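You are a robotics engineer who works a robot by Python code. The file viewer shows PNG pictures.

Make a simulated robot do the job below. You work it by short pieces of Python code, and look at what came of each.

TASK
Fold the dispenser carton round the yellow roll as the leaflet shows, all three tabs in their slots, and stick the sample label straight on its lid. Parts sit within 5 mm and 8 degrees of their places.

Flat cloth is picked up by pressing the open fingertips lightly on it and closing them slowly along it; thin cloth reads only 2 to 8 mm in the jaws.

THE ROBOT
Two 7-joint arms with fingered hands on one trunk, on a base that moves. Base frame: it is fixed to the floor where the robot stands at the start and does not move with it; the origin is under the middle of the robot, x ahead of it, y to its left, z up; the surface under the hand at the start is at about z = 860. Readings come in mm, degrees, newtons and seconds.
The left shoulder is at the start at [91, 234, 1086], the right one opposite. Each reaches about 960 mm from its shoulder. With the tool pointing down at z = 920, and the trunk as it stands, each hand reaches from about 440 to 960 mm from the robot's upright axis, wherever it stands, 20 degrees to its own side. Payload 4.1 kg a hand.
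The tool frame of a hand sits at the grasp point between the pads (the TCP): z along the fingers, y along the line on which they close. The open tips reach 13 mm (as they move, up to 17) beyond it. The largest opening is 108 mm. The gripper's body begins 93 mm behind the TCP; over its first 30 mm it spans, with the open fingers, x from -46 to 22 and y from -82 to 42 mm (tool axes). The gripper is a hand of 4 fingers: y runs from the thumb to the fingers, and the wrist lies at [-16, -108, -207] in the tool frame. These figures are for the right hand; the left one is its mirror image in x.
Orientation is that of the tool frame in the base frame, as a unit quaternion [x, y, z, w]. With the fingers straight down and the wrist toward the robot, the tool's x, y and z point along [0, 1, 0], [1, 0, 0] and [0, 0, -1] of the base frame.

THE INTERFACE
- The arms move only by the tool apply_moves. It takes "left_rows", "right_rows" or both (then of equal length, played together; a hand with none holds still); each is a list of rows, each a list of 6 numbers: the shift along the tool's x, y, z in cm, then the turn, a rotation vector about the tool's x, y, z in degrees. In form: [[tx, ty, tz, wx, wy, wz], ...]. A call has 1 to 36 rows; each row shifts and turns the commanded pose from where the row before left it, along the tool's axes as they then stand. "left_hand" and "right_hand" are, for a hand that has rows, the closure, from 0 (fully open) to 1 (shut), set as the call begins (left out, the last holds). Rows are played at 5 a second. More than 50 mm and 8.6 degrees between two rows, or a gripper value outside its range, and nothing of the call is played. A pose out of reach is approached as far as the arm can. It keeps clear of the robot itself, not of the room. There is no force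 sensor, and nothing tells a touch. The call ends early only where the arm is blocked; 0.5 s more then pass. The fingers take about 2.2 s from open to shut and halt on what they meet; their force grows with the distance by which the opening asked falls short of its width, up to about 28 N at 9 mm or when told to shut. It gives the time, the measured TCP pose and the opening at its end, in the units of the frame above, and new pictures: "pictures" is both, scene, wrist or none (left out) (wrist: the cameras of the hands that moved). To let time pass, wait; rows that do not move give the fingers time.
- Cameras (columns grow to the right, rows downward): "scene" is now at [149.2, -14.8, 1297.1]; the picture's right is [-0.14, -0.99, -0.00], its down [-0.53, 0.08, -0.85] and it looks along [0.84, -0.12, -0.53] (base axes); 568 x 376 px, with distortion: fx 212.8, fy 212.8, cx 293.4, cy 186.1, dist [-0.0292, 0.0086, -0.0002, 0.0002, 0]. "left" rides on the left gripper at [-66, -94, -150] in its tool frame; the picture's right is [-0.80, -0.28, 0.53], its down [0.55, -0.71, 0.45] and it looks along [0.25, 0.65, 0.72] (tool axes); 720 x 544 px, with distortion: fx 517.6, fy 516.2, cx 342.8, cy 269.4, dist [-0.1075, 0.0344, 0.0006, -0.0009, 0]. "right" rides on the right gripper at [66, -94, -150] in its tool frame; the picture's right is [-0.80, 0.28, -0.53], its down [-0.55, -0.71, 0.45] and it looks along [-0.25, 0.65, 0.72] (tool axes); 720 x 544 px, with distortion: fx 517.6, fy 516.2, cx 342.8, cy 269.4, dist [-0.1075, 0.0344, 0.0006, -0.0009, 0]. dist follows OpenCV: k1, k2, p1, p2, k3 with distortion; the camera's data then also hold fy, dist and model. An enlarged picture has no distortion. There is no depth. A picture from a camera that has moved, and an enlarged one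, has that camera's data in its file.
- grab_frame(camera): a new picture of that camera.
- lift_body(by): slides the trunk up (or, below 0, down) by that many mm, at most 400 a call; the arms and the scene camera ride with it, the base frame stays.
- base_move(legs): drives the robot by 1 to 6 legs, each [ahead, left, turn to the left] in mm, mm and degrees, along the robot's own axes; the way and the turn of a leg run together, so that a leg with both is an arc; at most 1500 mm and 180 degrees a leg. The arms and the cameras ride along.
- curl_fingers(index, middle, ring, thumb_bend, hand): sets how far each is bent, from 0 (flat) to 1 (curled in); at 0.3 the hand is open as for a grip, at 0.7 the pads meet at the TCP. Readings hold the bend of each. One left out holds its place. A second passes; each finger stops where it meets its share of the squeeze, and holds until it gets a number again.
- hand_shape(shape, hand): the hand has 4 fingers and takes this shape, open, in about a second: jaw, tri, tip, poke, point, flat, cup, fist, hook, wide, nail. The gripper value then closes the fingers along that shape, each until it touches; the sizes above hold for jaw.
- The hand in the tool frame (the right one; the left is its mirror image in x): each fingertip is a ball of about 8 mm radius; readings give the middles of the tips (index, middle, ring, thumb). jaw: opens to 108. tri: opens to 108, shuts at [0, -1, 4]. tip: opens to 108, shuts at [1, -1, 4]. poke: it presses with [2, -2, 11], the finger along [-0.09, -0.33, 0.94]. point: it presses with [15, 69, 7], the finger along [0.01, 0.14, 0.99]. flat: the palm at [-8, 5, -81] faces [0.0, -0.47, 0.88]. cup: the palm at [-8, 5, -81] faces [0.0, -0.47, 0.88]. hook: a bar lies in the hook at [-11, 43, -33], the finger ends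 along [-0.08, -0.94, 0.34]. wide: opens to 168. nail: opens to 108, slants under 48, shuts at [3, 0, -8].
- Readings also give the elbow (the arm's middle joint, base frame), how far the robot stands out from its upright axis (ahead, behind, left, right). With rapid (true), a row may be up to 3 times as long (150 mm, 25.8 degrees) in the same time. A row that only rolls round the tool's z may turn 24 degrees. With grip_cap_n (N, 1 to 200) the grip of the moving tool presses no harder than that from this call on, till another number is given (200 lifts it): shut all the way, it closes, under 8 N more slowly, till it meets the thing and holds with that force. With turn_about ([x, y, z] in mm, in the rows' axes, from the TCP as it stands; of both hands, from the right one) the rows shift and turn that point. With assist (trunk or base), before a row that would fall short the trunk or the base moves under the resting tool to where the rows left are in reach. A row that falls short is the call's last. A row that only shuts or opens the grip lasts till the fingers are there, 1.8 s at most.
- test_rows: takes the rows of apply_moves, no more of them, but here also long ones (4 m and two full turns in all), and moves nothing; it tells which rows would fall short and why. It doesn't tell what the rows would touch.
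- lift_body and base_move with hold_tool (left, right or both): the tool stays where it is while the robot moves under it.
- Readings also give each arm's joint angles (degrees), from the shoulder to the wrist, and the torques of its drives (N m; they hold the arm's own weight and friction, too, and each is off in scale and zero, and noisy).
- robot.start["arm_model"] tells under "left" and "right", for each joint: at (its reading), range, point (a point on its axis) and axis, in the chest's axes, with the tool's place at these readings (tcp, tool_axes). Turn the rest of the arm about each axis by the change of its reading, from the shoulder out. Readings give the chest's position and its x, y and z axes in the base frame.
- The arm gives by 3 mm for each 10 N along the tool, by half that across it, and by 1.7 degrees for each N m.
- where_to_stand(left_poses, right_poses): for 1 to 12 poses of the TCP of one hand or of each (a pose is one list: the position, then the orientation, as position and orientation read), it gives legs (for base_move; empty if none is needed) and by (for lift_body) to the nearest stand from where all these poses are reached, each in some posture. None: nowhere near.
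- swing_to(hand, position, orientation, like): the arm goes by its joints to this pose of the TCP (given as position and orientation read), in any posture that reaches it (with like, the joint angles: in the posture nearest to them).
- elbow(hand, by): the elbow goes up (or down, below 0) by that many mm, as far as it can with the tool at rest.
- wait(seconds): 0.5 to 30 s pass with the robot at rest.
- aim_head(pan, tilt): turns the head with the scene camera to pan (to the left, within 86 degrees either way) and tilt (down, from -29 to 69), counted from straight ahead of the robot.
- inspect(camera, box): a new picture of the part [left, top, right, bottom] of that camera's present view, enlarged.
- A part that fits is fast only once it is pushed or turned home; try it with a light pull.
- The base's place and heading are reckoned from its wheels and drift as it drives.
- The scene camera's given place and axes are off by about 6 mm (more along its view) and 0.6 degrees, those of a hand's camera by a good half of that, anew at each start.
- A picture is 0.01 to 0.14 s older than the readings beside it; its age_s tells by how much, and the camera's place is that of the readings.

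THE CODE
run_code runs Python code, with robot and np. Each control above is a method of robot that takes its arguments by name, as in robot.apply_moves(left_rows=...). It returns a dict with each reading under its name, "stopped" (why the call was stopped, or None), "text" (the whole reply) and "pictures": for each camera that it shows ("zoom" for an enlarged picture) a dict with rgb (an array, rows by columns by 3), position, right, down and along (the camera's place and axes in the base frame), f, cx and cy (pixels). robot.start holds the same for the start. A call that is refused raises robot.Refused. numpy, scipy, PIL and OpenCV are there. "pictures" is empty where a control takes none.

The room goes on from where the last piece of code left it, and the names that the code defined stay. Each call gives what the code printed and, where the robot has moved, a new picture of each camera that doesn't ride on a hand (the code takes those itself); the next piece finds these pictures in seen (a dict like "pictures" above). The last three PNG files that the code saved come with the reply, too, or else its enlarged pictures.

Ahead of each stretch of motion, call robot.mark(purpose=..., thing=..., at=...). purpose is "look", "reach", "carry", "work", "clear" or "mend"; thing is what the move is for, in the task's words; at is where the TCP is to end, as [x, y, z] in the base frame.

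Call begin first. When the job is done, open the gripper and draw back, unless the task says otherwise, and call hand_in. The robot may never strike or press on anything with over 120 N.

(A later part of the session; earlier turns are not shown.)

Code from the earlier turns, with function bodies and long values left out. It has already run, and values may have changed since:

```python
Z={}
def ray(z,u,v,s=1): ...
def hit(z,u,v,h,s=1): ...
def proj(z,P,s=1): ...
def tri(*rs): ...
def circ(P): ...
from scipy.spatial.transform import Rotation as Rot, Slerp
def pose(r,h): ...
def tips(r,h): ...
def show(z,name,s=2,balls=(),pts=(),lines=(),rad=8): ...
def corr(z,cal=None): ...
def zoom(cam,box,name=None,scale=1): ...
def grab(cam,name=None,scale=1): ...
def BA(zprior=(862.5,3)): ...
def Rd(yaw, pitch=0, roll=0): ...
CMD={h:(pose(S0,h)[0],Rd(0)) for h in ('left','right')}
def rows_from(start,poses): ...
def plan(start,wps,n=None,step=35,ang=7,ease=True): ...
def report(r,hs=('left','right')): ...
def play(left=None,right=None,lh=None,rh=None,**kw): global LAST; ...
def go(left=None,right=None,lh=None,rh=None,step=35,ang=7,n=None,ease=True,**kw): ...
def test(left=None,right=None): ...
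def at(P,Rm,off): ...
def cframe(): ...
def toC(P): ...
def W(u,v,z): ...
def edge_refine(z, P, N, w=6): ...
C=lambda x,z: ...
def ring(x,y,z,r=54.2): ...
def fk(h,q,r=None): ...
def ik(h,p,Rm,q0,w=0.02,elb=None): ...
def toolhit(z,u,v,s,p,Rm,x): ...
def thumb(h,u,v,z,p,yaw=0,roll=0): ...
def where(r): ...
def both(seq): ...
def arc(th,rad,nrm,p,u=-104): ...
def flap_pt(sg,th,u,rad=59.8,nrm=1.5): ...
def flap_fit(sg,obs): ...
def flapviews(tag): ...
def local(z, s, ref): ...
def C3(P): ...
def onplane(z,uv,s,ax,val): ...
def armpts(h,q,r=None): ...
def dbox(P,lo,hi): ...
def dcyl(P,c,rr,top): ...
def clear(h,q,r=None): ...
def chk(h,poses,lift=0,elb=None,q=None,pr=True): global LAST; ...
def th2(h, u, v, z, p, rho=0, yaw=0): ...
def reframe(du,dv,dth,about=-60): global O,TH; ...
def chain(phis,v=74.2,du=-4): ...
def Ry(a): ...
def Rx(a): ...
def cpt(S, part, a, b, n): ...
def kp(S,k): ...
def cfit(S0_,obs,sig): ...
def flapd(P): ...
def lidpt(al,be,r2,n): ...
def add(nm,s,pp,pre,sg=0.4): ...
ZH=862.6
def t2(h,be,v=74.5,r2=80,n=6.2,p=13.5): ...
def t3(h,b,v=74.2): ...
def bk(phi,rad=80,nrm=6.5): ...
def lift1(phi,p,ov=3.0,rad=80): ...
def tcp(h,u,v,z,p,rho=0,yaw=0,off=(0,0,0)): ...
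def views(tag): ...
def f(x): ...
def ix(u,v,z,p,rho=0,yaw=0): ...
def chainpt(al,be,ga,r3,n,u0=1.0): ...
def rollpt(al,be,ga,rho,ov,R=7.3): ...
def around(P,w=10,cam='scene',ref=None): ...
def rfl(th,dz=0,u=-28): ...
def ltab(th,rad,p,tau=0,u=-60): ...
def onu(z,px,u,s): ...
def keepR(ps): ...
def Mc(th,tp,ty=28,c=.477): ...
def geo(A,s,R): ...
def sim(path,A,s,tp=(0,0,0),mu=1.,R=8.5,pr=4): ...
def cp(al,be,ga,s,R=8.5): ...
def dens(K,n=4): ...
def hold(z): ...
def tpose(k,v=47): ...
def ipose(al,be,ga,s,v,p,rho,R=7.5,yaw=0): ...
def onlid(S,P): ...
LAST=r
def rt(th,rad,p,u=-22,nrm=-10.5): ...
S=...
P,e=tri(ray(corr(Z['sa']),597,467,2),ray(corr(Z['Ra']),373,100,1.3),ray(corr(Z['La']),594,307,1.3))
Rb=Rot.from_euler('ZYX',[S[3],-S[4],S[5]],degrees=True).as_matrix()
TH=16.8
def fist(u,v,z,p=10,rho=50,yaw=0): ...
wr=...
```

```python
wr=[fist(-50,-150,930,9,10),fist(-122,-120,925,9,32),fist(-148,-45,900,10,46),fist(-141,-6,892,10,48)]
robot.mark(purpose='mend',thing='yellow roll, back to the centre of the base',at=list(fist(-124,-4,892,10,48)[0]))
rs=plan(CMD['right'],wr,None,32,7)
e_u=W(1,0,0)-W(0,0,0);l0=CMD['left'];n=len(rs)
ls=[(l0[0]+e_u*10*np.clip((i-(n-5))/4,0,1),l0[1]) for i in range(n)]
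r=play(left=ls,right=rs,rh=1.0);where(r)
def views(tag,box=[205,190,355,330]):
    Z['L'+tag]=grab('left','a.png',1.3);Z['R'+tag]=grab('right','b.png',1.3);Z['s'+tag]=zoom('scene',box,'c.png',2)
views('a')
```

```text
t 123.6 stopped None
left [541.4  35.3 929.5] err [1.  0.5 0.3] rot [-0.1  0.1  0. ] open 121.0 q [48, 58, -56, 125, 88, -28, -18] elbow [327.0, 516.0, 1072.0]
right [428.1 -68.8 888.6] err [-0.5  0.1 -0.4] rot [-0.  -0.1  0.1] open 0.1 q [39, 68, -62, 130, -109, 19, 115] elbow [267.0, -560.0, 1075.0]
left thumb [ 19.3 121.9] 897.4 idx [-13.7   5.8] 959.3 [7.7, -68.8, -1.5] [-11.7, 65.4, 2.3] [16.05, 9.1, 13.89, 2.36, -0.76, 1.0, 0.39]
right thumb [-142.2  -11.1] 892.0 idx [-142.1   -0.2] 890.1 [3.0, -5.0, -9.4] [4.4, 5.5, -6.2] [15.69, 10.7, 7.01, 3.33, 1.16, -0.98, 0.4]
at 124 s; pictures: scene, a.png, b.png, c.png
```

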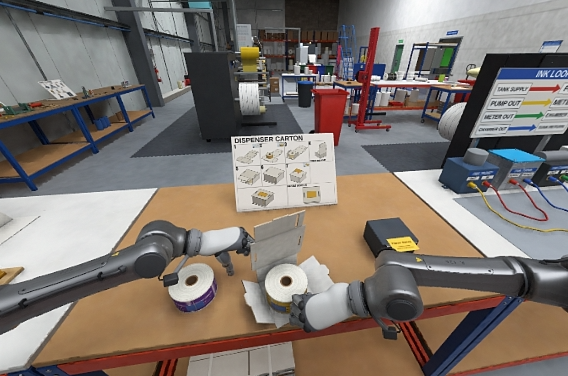

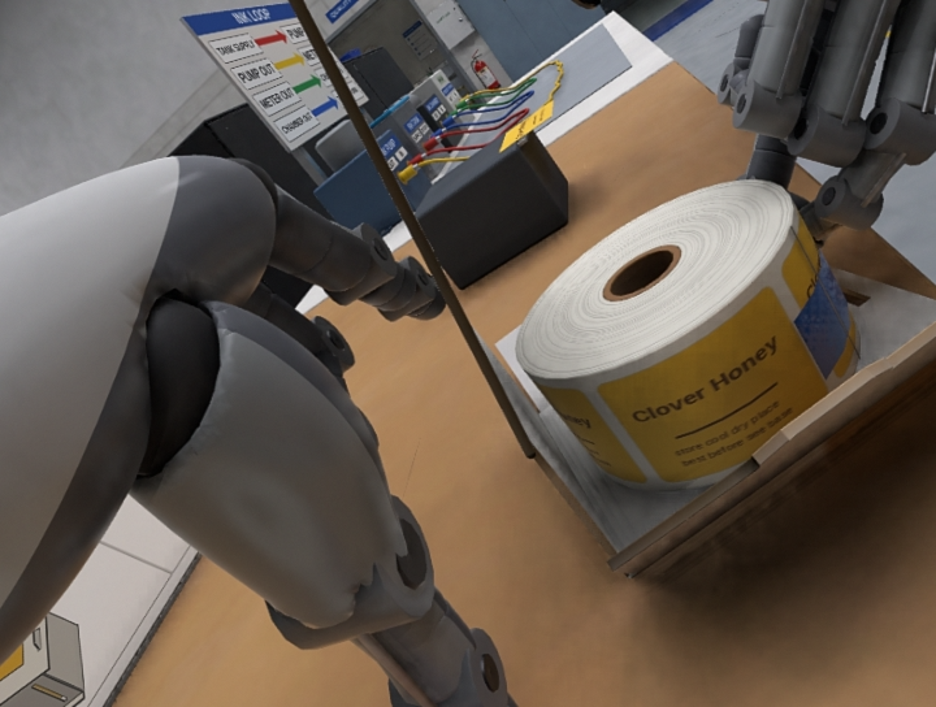

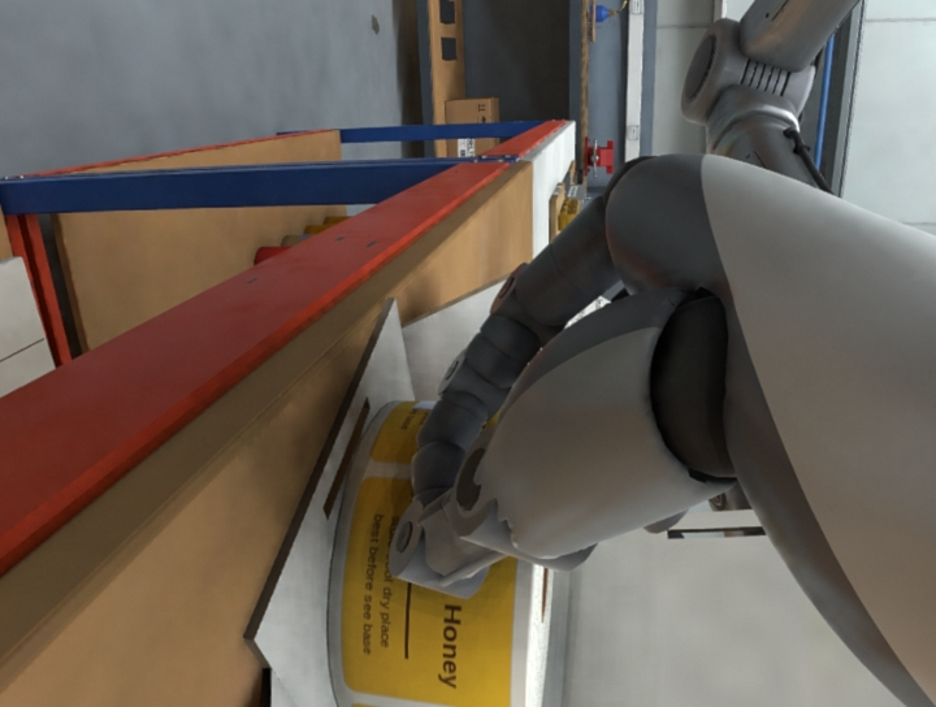

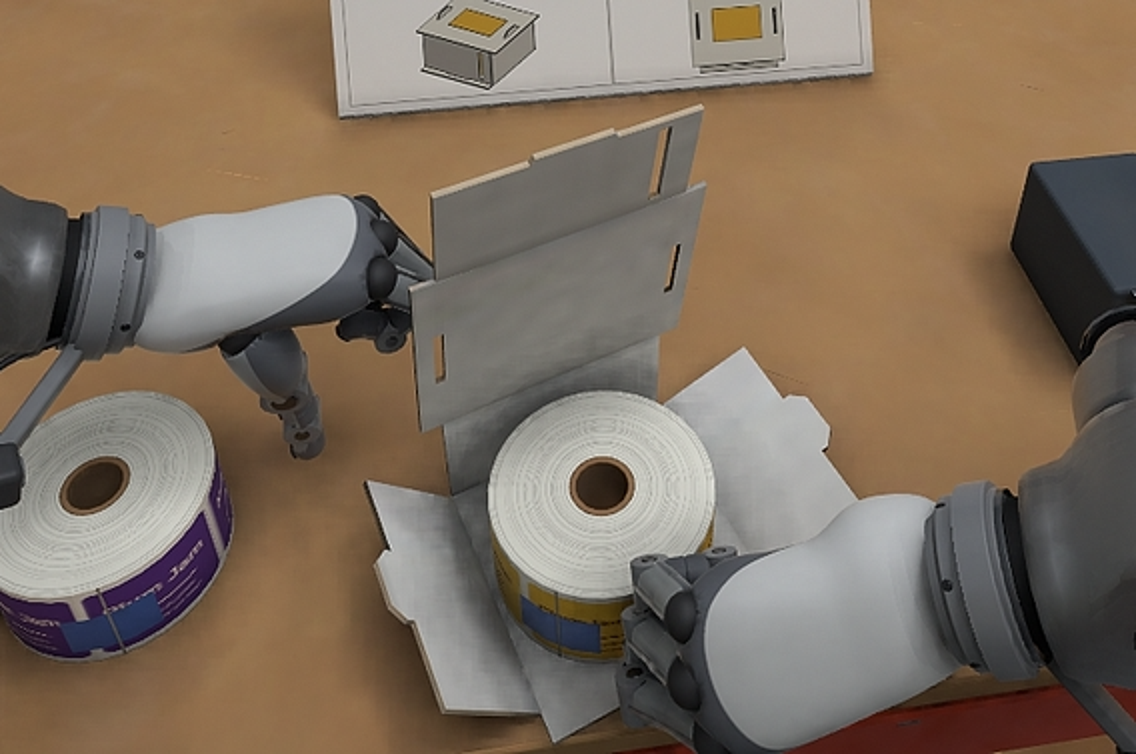

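```python
S=cfit([540,-30,ZH,17,0,0,46,19,90,10,0],[(Z['sa'],2,dict(baseFL=(557,741),RsB=(745,347),LsB=(366,481),LsF=(443,712),lidNL=(423,432),lidNR=(675,328),lidFL=(412,290),lidFR=(707,185),frFR=(703,108),frFL=(433,198))),
 (Z['Ra'],1.3,dict(baseFR=(252,637),baseFL=(395,298))),
 (Z['La'],1.3,dict(lidNL=(535,455),LsB=(612,561)))],[20,20,5,10,8,8,5,5,15,15,5])
print(toC(S[:3]),S[3]-TH,'idx',onlid(S,tips(LAST,'left')[0]))
for k in('baseFL','baseFR','baseBL','baseBR'):print(k,kp(S,k))
def core(S,*a):
    P,e=tri(*[ray(corr(z),*px,s) for z,px,s in a]);Rb=Rot.from_euler('ZYX',[S[3],-S[4],S[5]],degrees=True).as_matrix();print('core',P,e,'in carton',Rb.T@(P-S[:3]));return P
core(S,(Z['sa'],(603,486),2),(Z['La'],(642,274),1.3))
z=around(tips(LAST,'left')[0],45,'left');show(z,'a.png',1.5,balls=[tips(LAST,'left')[0]])
print(LAST['left_bend'],LAST['robot x, y, heading'],LAST['chest position'])
```

```text
x 538.4±0.6, y -30.8±0.7, z 862.3±0.6, yaw 18.5±0.1, tilt -0.2±0.4, roll -0.1±0.1, L 44.7±0.3, R 20.3±1.0, back 89.3±0.3, lid 11.7±0.5, front 0.9±0.5 cams [ 1.1 -0.3 -0.4 -0.8  1.2 -0.2 -0.2 -0.7  0.7]
   off scene baseFL [-1.4  0.5]
   off scene lidNR [ 1.1 -0.4]
[-17.4  -0.1] 1.7416500931182846 idx (np.float64(8.4), np.float64(34.8))
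baseFL [393.6 -15.  863.8]
baseFR [ 432.4 -130.7  863.9]
baseBL [519.   27.  863.4]
baseBR [557.8 -88.7 863.6]
core [477.2 -47.9 917.4] [0.1, 0.1] in carton [-63.6   3.2  55. ]
[0.27, 0.93, 0.95, 0.07] [2.4, 2.2, -0.2] [2.3, -0.2, 1178.8]
at 124 s; pictures: a.png
```

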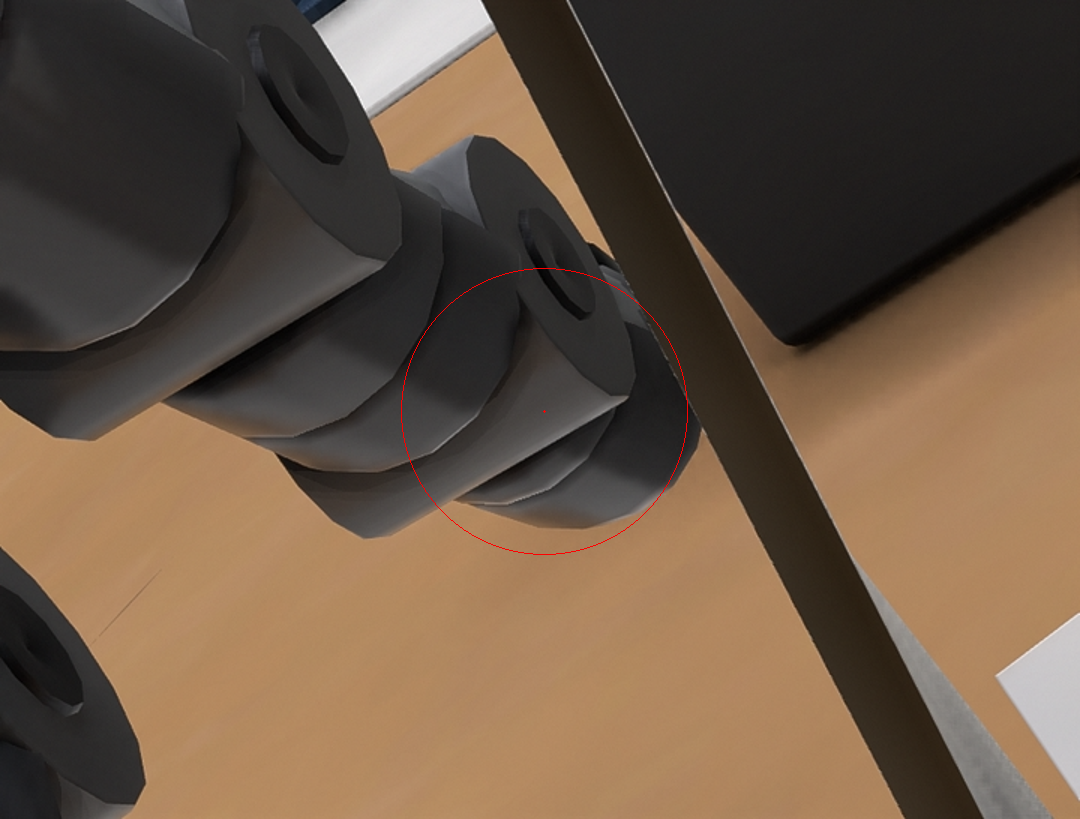

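```python
for i in range(4):
    r=robot.wait(seconds=0.5);print(r['time_s'],r['left_fingertips'][0],r['left_fingertips'][3],r['left_bend'],r['left_position'],r['right_position'],r['right_fingertips'][0])
LAST=r;views('b')
```

```text
124.2 [-4.4, 55.6, 5.2] [7.7, -68.8, -1.5] [0.33, 0.93, 0.95, 0.09] [541.3, 35.3, 929.6] [428.5, -68.8, 888.7] [4.4, 5.5, -6.2]
124.8 [-12.9, 58.9, 4.2] [8.0, -68.2, -1.1] [0.31, 0.93, 0.95, 0.08] [541.5, 35.3, 929.4] [428.8, -70.3, 888.1] [4.4, 5.5, -6.2]
125.4 [-3.7, 64.2, 2.8] [7.6, -69.5, -0.1] [0.29, 0.93, 0.95, 0.09] [541.3, 35.3, 929.5] [428.8, -70.1, 888.1] [3.4, 5.3, -7.8]
125.9 [-11.2, 57.1, 5.2] [7.6, -69.5, -0.1] [0.33, 0.93, 0.95, 0.09] [541.6, 35.2, 929.6] [428.9, -70.2, 888.1] [9.9, 4.2, -7.6]
at 126 s; pictures: scene, a.png, b.png, c.png
```

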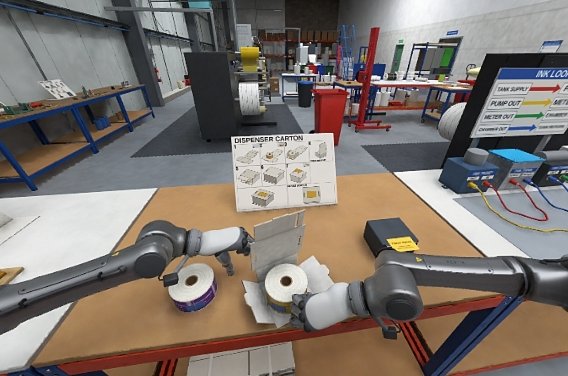

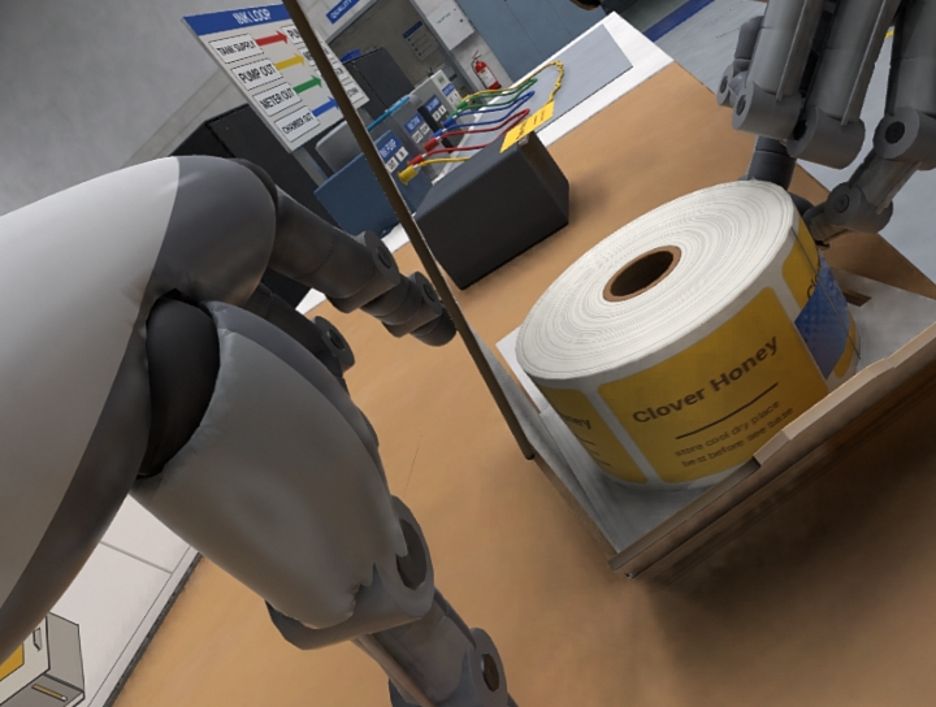

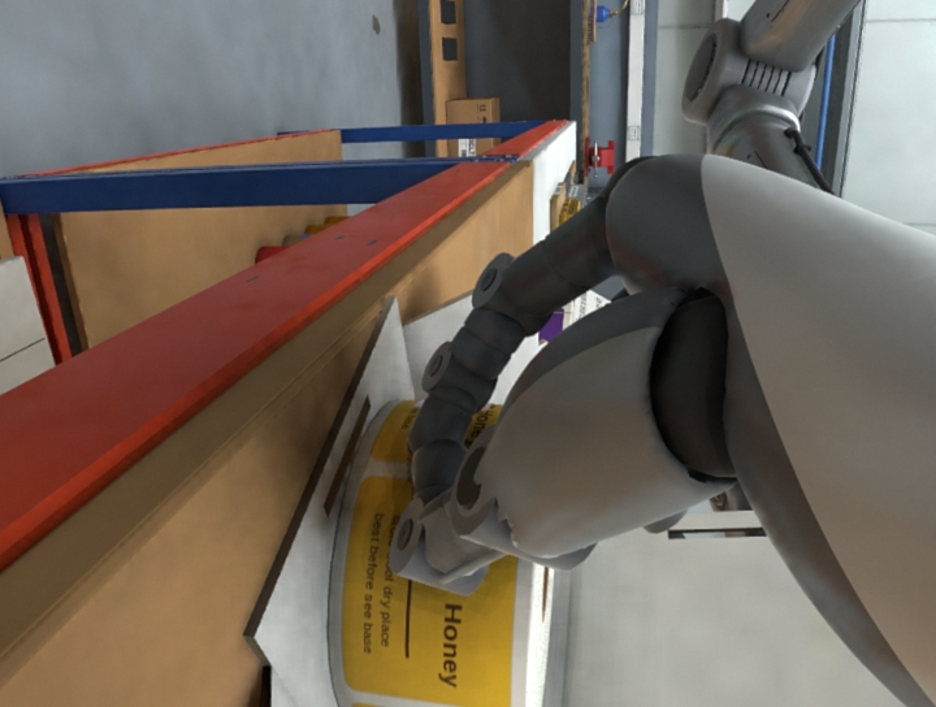

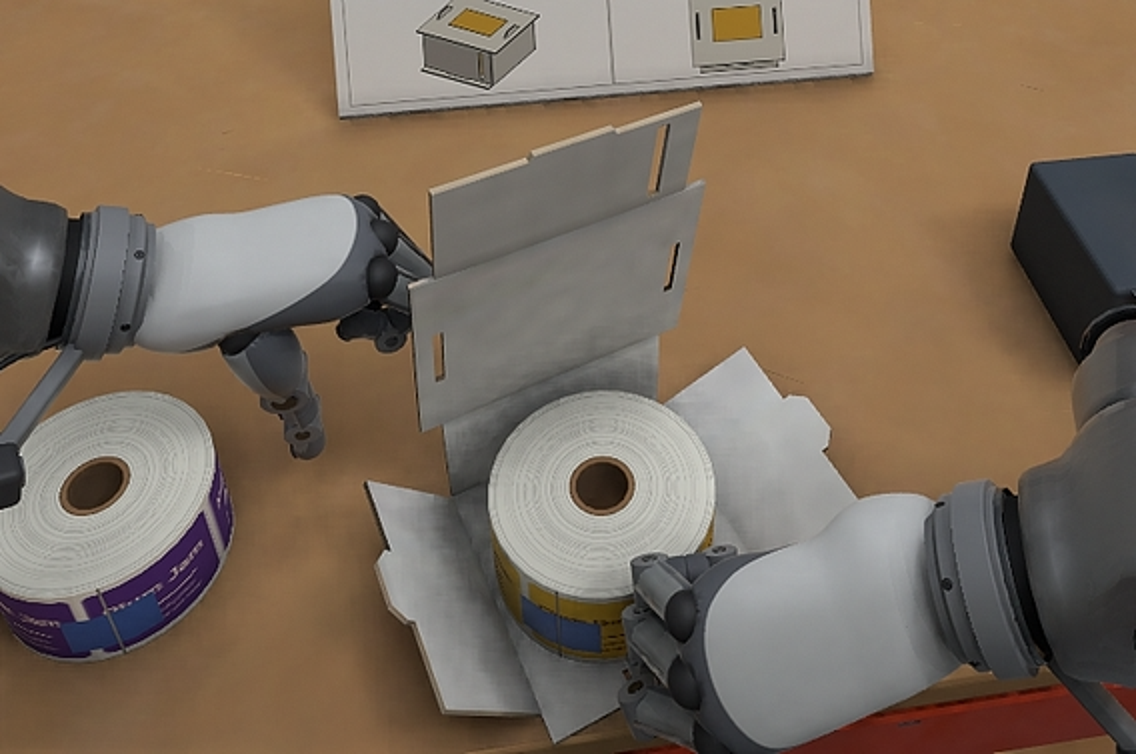

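```python
O=np.array([538.4,-30.8]);TH=18.5;where(LAST)
e_u=W(1,0,0)-W(0,0,0);r0=CMD['right']
wl=[ix(22,6,970,29,-8),ix(18,4,1015,29,-16)]
robot.mark(purpose='mend',thing='yellow roll, back to the centre of the base',at=list(r0[0]+e_u*6))
ls=plan(CMD['left'],wl,7);rs=[(r0[0]+e_u*d,r0[1]) for d in (0,0,0,1.5,3.5,5,6)]
r=play(left=ls,right=rs);where(r);views('a')
```

```text
left thumb [ 40.3 120.6] 895.8 idx [ 5.3 11.4] 952.9 [7.6, -69.5, -0.1] [-11.2, 57.1, 5.2] [14.33, 8.36, 12.75, 3.03, -0.88, 0.8, 0.39]
right thumb [-125.4   -9.8] 892.1 idx [-129.     0.6] 886.2 [2.9, -5.7, -10.4] [9.9, 4.2, -7.6] [16.01, 10.68, 6.03, 3.8, 1.15, -0.93, 0.45]
t 128.7 stopped None
left [537.4  31.9 985.8] err [ 0.9  1.2 -1.5] rot [ 0.1 -0.2  0.1] open 110.8 q [51, 60, -53, 127, 89, -30, 4] elbow [332.0, 518.0, 1092.0]
right [434.1 -68.6 888.1] err [-0.2 -1.6 -0.9] rot [-0.1 -0.   0. ] open 0.1 q [40, 67, -63, 129, -108, 19, 114] elbow [270.0, -558.0, 1080.0]
left thumb [ 17.1 120.6] 951.5 idx [19.4  8. ] 1008.8 [7.6, -69.5, -0.1] [-5.8, 56.1, 5.6] [15.83, 9.69, 13.58, 1.65, -0.91, 1.08, 0.23]
right thumb [-118.8   -8.9] 890.9 idx [-119.3    1.2] 890.1 [3.1, -4.9, -8.6] [4.2, 5.0, -6.9] [15.74, 10.85, 7.04, 3.65, 1.0, -0.98, 0.5]
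at 129 s; pictures: scene, a.png, b.png, c.png
```

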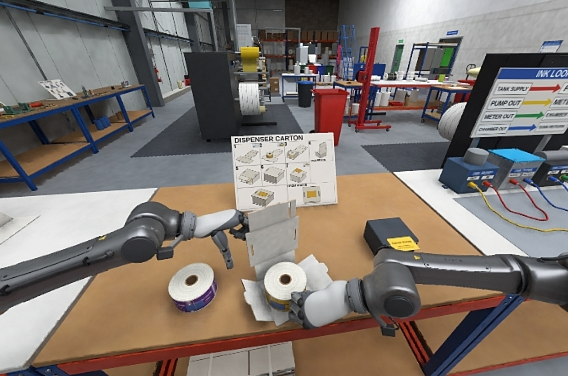

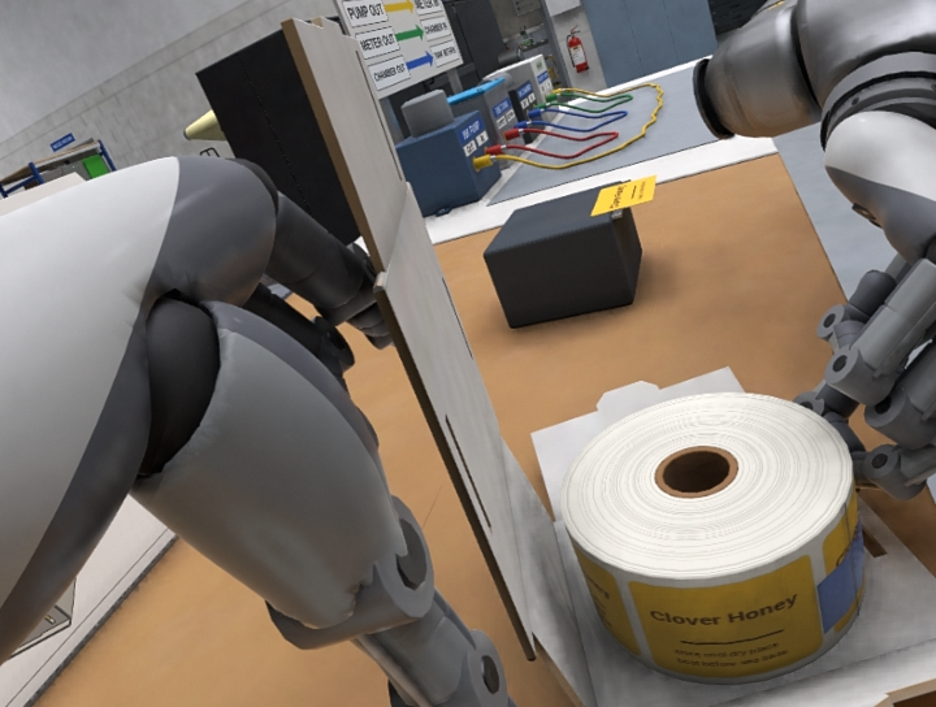

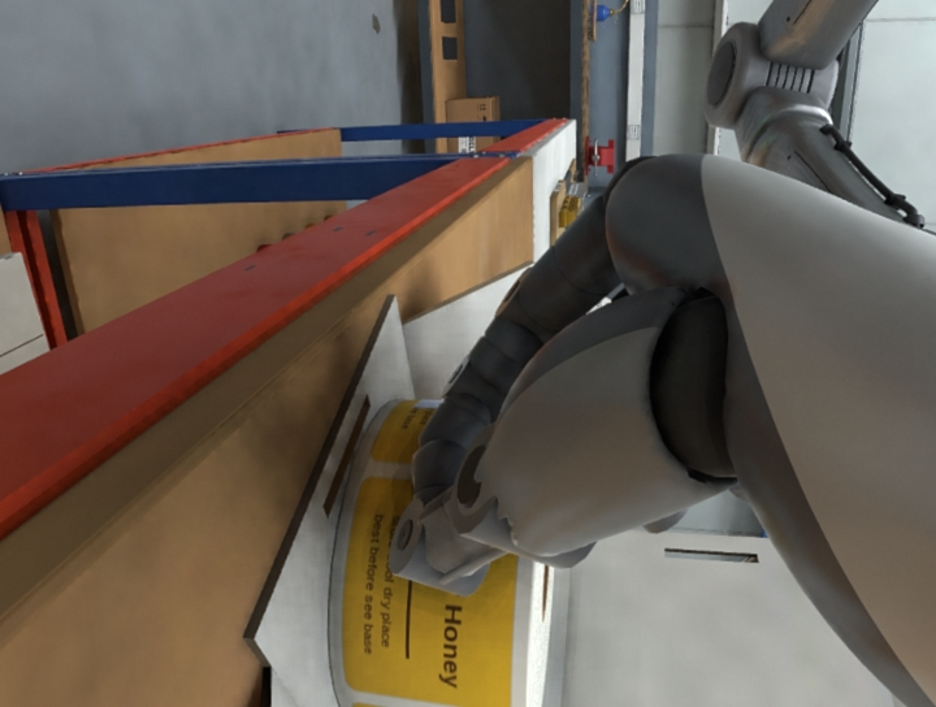

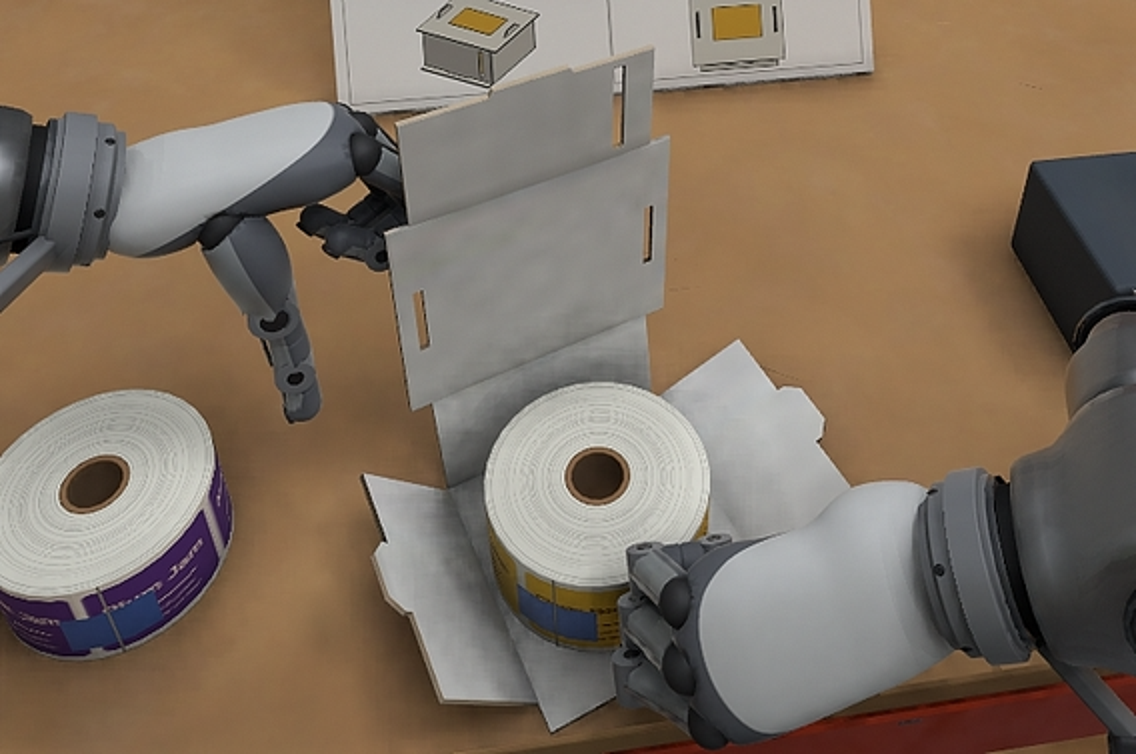

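```python
d=40*np.array([np.cos(np.radians(22)),np.sin(np.radians(22)),0]);r0=CMD['right']
l1=ix(18,4,1015,29,-32);l1=(l1[0]+d,l1[1])
chk('left',[l1])
robot.mark(purpose='mend',thing='carton, back from the edge of the table',at=list(r0[0]+d))
r=go(left=[l1],right=[(r0[0]+d,r0[1])],n=7);where(r);views('a',[200,170,350,320])
```

```text
left [566.  43. 988.] [ 48.  54. -43. 112. 112. -42.  -5.] 0.0 elb 1061 [(103, 'hand', 'purple'), (119, 'housing', 'purple')]
t 130.8 stopped None
left [566.8  43.6 986.5] err [ 0.6  0.4 -1.6] rot [-0.1 -0.1  0.2] open 112.4 q [51, 56, -46, 113, 115, -39, -7] elbow [341.0, 503.0, 1079.0]
right [470.4 -52.6 887.7] err [-1.  -0.6 -1.3] rot [-0.1 -0.   0. ] open 0.1 q [45, 64, -65, 123, -101, 19, 110] elbow [298.0, -540.0, 1074.0]
left thumb [ 40.5 123.1] 955.5 idx [55.8  9.2] 1010.6 [7.7, -69.2, -2.4] [-8.1, 57.1, 5.2] [17.28, 9.11, 13.96, 2.2, -0.38, 0.82, 0.17]
right thumb [-79.3  -5.2] 890.5 idx [-79.8   4.9] 889.7 [3.1, -4.9, -8.6] [4.2, 5.0, -6.9] [16.91, 9.91, 7.15, 3.33, 1.1, -0.95, 0.54]
at 132 s; pictures: scene, a.png, b.png, c.png
```

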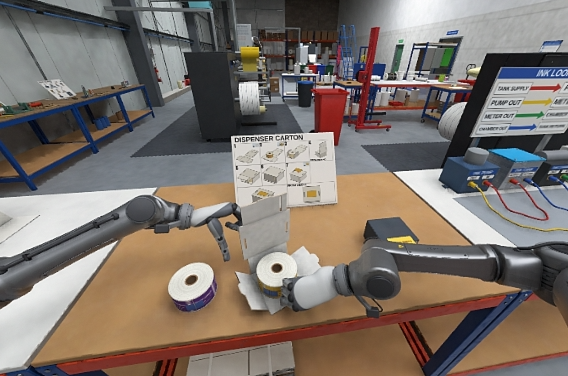

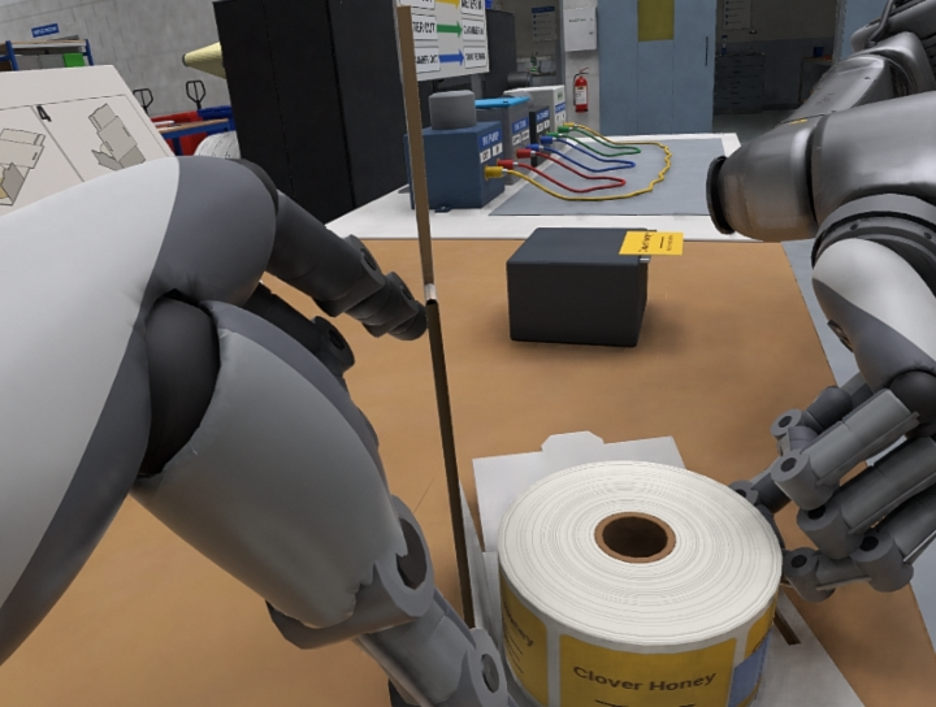

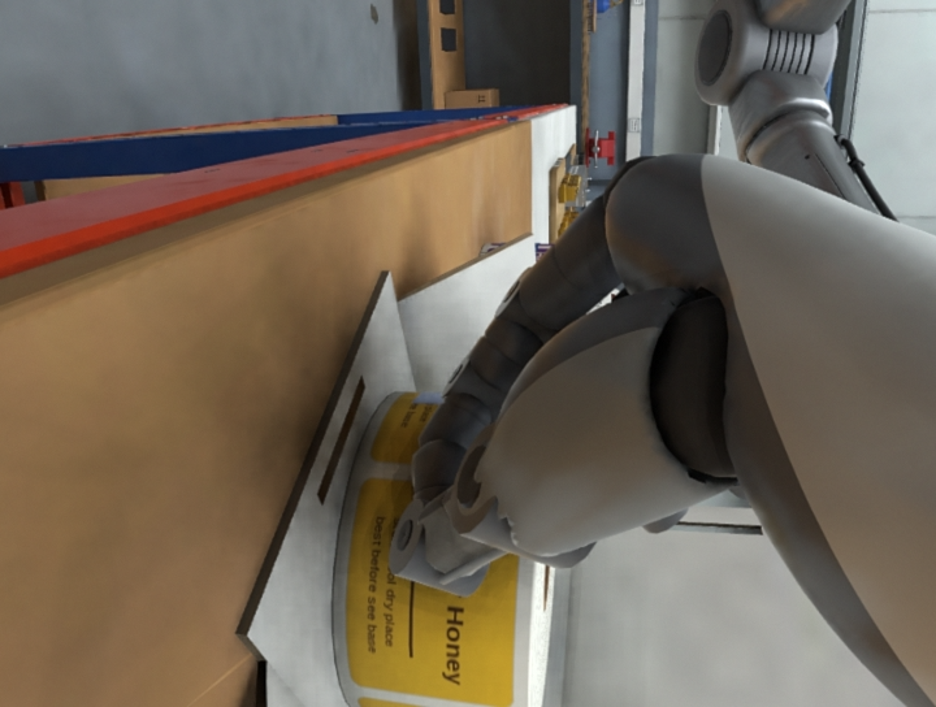

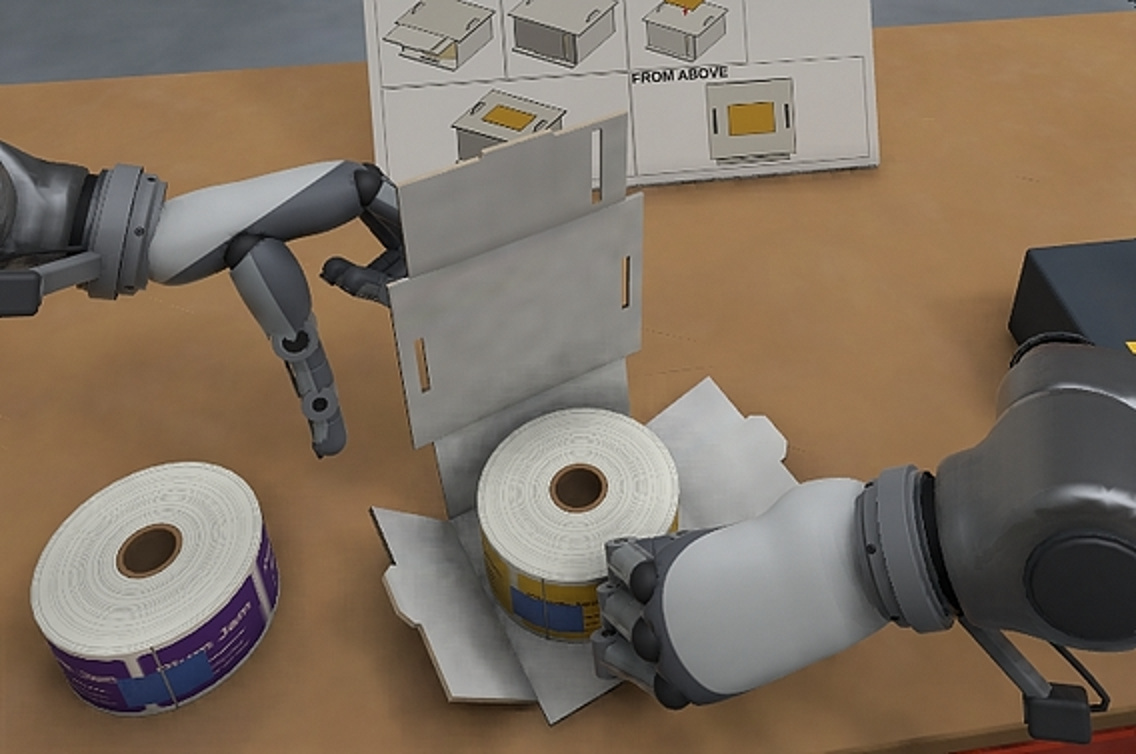

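```python
S=cfit([578,-12,ZH,21,0,0,46,19,80,5,0],[(Z['sa'],2,dict(baseFL=(551,723),RsB=(709,376),LsB=(372,507),LsF=(449,697),lidNL=(416,448),lidNR=(640,349),lidFL=(388,286),lidFR=(644,195),frFR=(627,114),frFL=(398,187))),
 (Z['Ra'],1.3,dict(baseFR=(247,635),baseFL=(390,272),s2=(324,504),s1=(364,381))),
 (Z['La'],1.3,dict(RsB=(472,459),RsF=(674,437),frFL=(411,7)))],[20,20,.5,10,.3,.3,5,5,15,15,5])
print(toC(S[:3]),S[3]-TH,'idx',onlid(S,tips(LAST,'left')[0]))
P=core(S,(Z['sa'],(579,487),2),(Z['La'],(634,537),1.3))
O=S[:2].copy();TH=S[3];where(LAST)
```

```text
x 571.6±0.6, y -9.3±0.7, z 862.0±0.4, yaw 21.7±0.1, tilt -0.3±0.2, roll -0.1±0.1, L 44.6±0.4, R 22.6±0.7, back 78.6±0.6, lid 14.0±0.7, front 0.1±0.7 cams [ 1.3 -1.3 -1.8 -1.1 -0.2  0.  -0.1  2.2  0.1]
   off scene baseFL [-1.   0.4]
   off right s1 [0.4 1.8]
   off left frFL [5.  0.3]
[38.3  9.8] 3.1972618054096706 idx (np.float64(7.3), np.float64(88.6))
core [517.1 -27.1 918.5] [0.7, 0.7] in carton [-57.5   3.6  56.1]
left thumb [  8.5 113. ] 955.5 idx [17.4 -1.7] 1010.6 [7.7, -69.2, -2.4] [-8.1, 57.1, 5.2] [17.28, 9.11, 13.96, 2.2, -0.38, 0.82, 0.17]
right thumb [-118.3   -8.5] 890.5 idx [-118.2    1.6] 889.7 [3.1, -4.9, -8.6] [4.2, 5.0, -6.9] [16.91, 9.91, 7.15, 3.33, 1.1, -0.95, 0.54]
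at 132 s; pictures: none, as the robot has not moved
```

```python
wl=[ipose(92,12,0,88,2,29,-34),ipose(92,28,0,85,3,29,-35),ipose(92,44,0,81,4,29,-33),ipose(92,58,0,78,4,29,-30)]
chk('left',wl)
robot.mark(purpose='work',thing='lid of the carton',at=list(wl[-1][0]))
r=go(left=wl,step=16,ang=6);where(r)
for i in range(2):
    r=robot.wait(seconds=0.5);print(r['time_s'],r['left_fingertips'][0],r['right_fingertips'][0])
LAST=r;views('a',[200,170,350,320])
```

```text
left [528.  35. 984.] [ 50.  60. -51. 123. 105. -30.   6.] 0.0 elb 1085 [(93, 'hand', 'purple'), (107, 'housing', 'purple')]
left [507.  27. 975.] [ 48.  60. -53. 126. 101. -27.  10.] 0.0 elb 1081 [(83, 'hand', 'purple'), (96, 'housing', 'purple')]
left [491.  22. 959.] [ 47.  60. -55. 129.  91. -25.  15.] 0.0 elb 1071 [(69, 'hand', 'purple'), (86, 'housing', 'purple')]
left [483.  19. 943.] [ 44.  59. -56. 131.  82. -24.  18.] 0.0 elb 1055 [(57, 'hand', 'purple'), (77, 'housing', 'purple')]
t 133.7 stopped None
left [483.1  20.8 942.1] err [ 0.6  2.1 -0.9] rot [-0.2 -0.  -0.1] open 109.7 q [46, 61, -60, 131, 82, -21, 19] elbow [309.0, 526.0, 1069.0]
left thumb [-81.1 121.6] 909.9 idx [-71.3  10.3] 966.2 [7.6, -69.2, -1.0] [-12.3, 54.1, 6.4] [14.09, 9.48, 11.43, 3.38, -0.87, 0.71, 0.16]
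right thumb [-117.6   -8.3] 890.0 idx [-117.5    1.8] 889.2 [3.1, -4.9, -8.6] [4.2, 5.0, -6.9] [17.65, 9.51, 7.54, 3.1, 1.09, -1.09, 0.42]
134.2 [-4.2, 68.8, 1.1] [4.2, 5.0, -6.9]
134.7 [-11.1, 61.9, 3.1] [4.2, 5.0, -6.9]
at 135 s; pictures: scene, a.png, b.png, c.png
```

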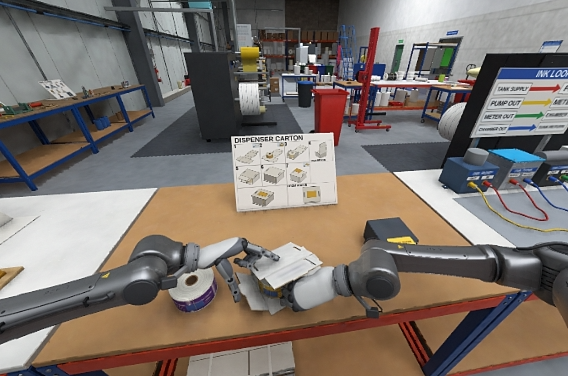

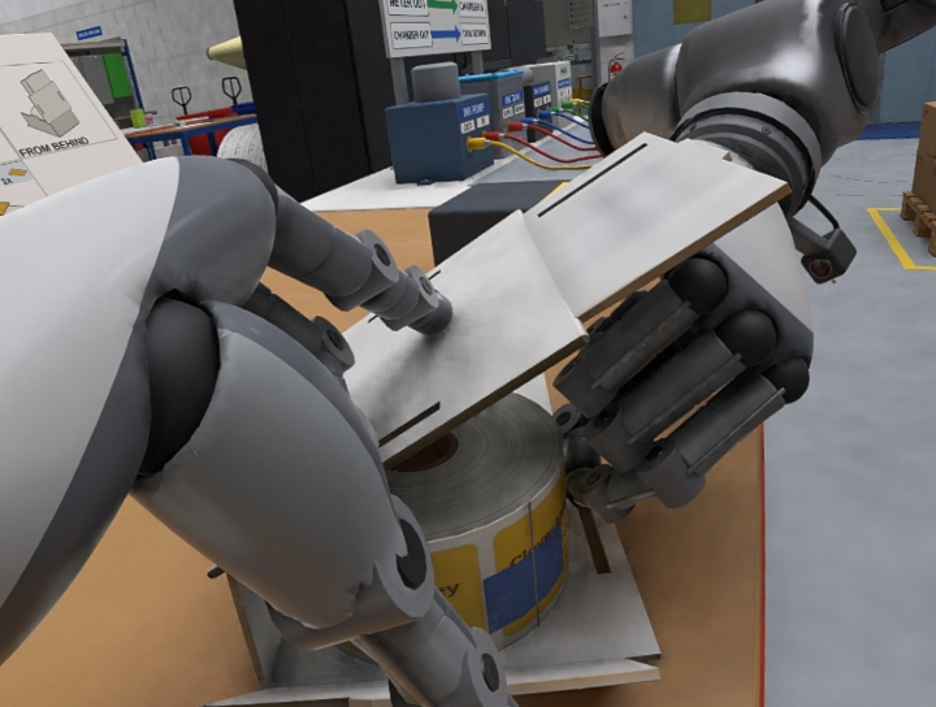

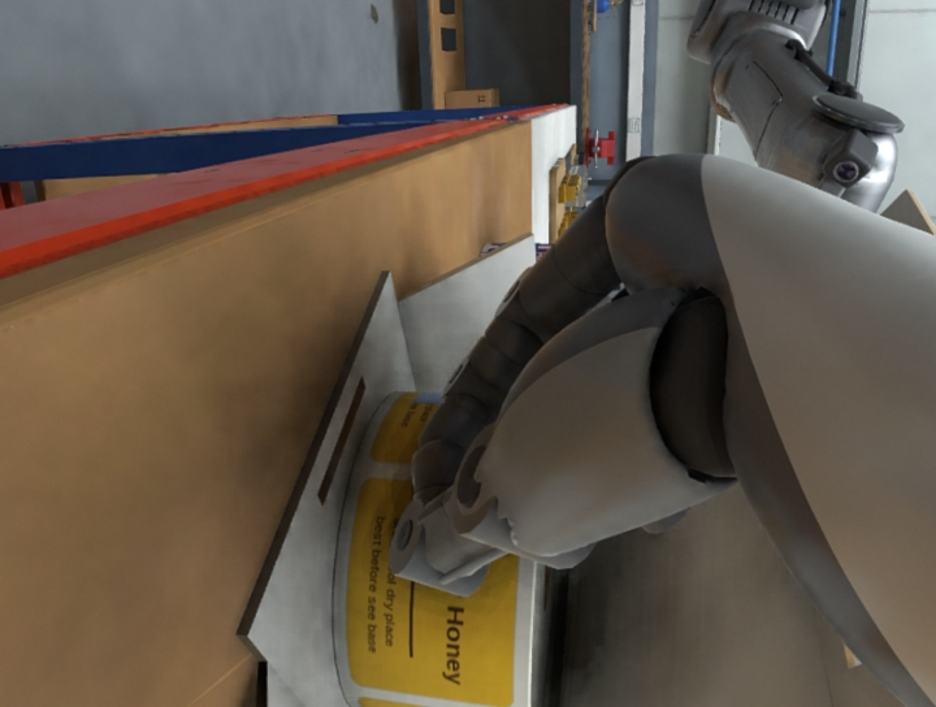

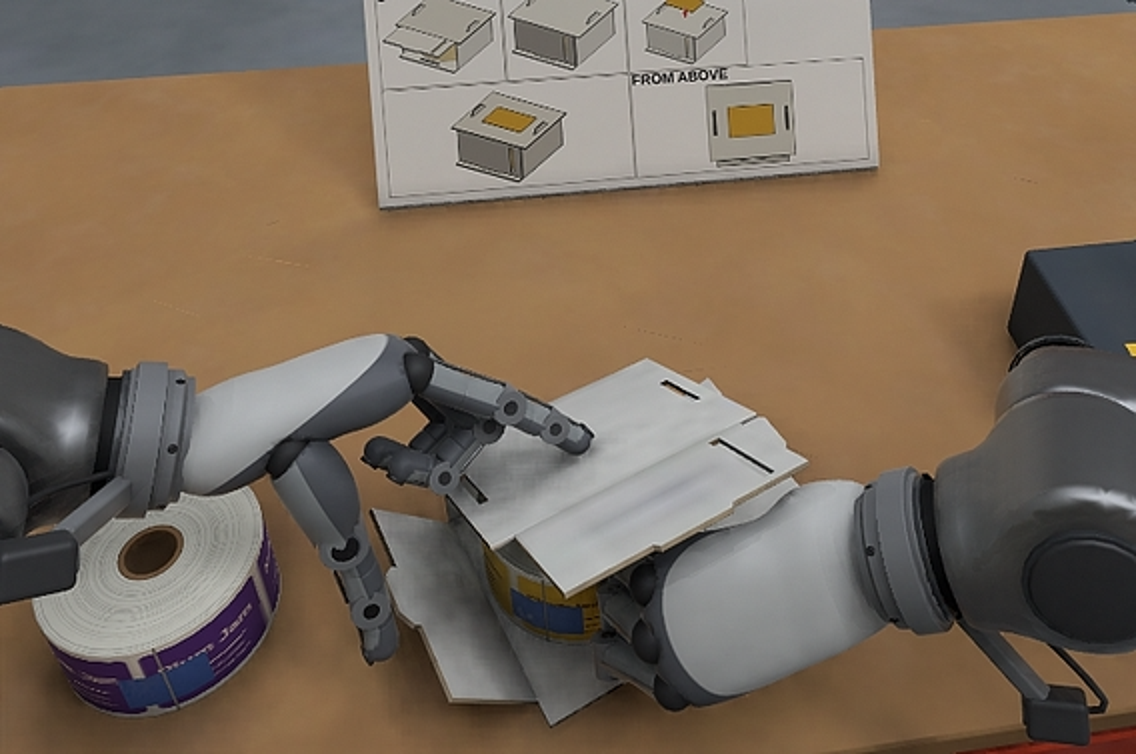

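```python
for i in range(14):
    r=robot.grab_frame(camera='left');print(r.get('time_s'),r.get('left_fingertips',[None])[0],r.get('left_bend'),r['pictures']['left'].get('age_s'))
print(r['text'][:300])
```

```text
None None None 0.04
None None None 0.04
None None None 0.04
None None None 0.04
None None None 0.04
None None None 0.04
None None None 0.04
None None None 0.04
None None None 0.04
None None None 0.04
None None None 0.04
None None None 0.04
None None None 0.04
None None None 0.04
taken
at 135 s; pictures: none, as the robot has not moved
```

```python
for i in range(6):
    r=robot.apply_moves(left_rows=[[0]*6],**({'grip_cap_n':200} if i==0 else {}));print(r['time_s'],r['left_fingertips'][0],r['left_bend'],r['left_shape'],r['left_position'])
LAST=r;print(r['text'][:600])
```

```text
136.0 [-14.7, 52.5, 5.5] [0.35, 0.93, 0.95, 0.08] fingers [485.0, 19.3, 942.2]
137.1 [-12.9, 56.7, 4.4] [0.32, 0.93, 0.95, 0.09] fingers [485.1, 19.2, 942.2]
137.8 [-2.4, 64.6, 1.9] [0.27, 0.93, 0.95, 0.09] fingers [484.8, 19.2, 942.3]
138.7 [-8.1, 53.5, 6.6] [0.34, 0.93, 0.95, 0.09] fingers [484.1, 20.4, 942.4]
139.3 [-11.7, 59.7, 3.4] [0.31, 0.93, 0.95, 0.08] fingers [484.3, 20.7, 942.4]
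140.2 [-3.1, 58.3, 5.4] [0.32, 0.93, 0.95, 0.07] fingers [483.9, 20.7, 942.5]
time_s: 140.2
left_position: [483.9, 20.7, 942.5]
left_orientation: [0.906, 0.239, -0.201, 0.286]
left_opening: 112.6
left_shape: fingers
left_bend: [0.32, 0.93, 0.95, 0.07]
left_fingertips: [[-3.1, 58.3, 5.4], [9.5, -4.0, -51.0], [28.4, -7.4, -60.4], [8.1, -68.7, -2.4]]
left_joint angles: [46.4, 60.9, -60.1, 131.1, 81.5, -21.1, 18.7]
left_joint torques: [13.07, 10.34, 12.0, 2.8, -1.03, 0.9, 0.23]
left_elbow: [311.5, 528.1, 1072.1]
right_position: [471.1, -52.0, 887.2]
right_orientation: [-0.168, 0.895, 0.139, 0.389]
right_opening: 0.1
right_shape: nail
right_bend: [0.74, 1.0, 1.0, 0.25]
right
at 140 s; pictures: scene
```

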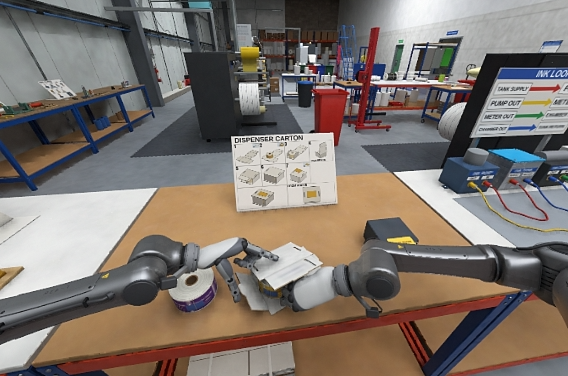

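```python
Z['Lb']=grab('left','a.png',1.3);Z['sb']=zoom('scene',[200,170,350,320],'b.png',2);Z['k']=zoom('scene',[215,228,285,310],'c.png',2)
```

```text
at 140 s; pictures: a.png, b.png, c.png
```

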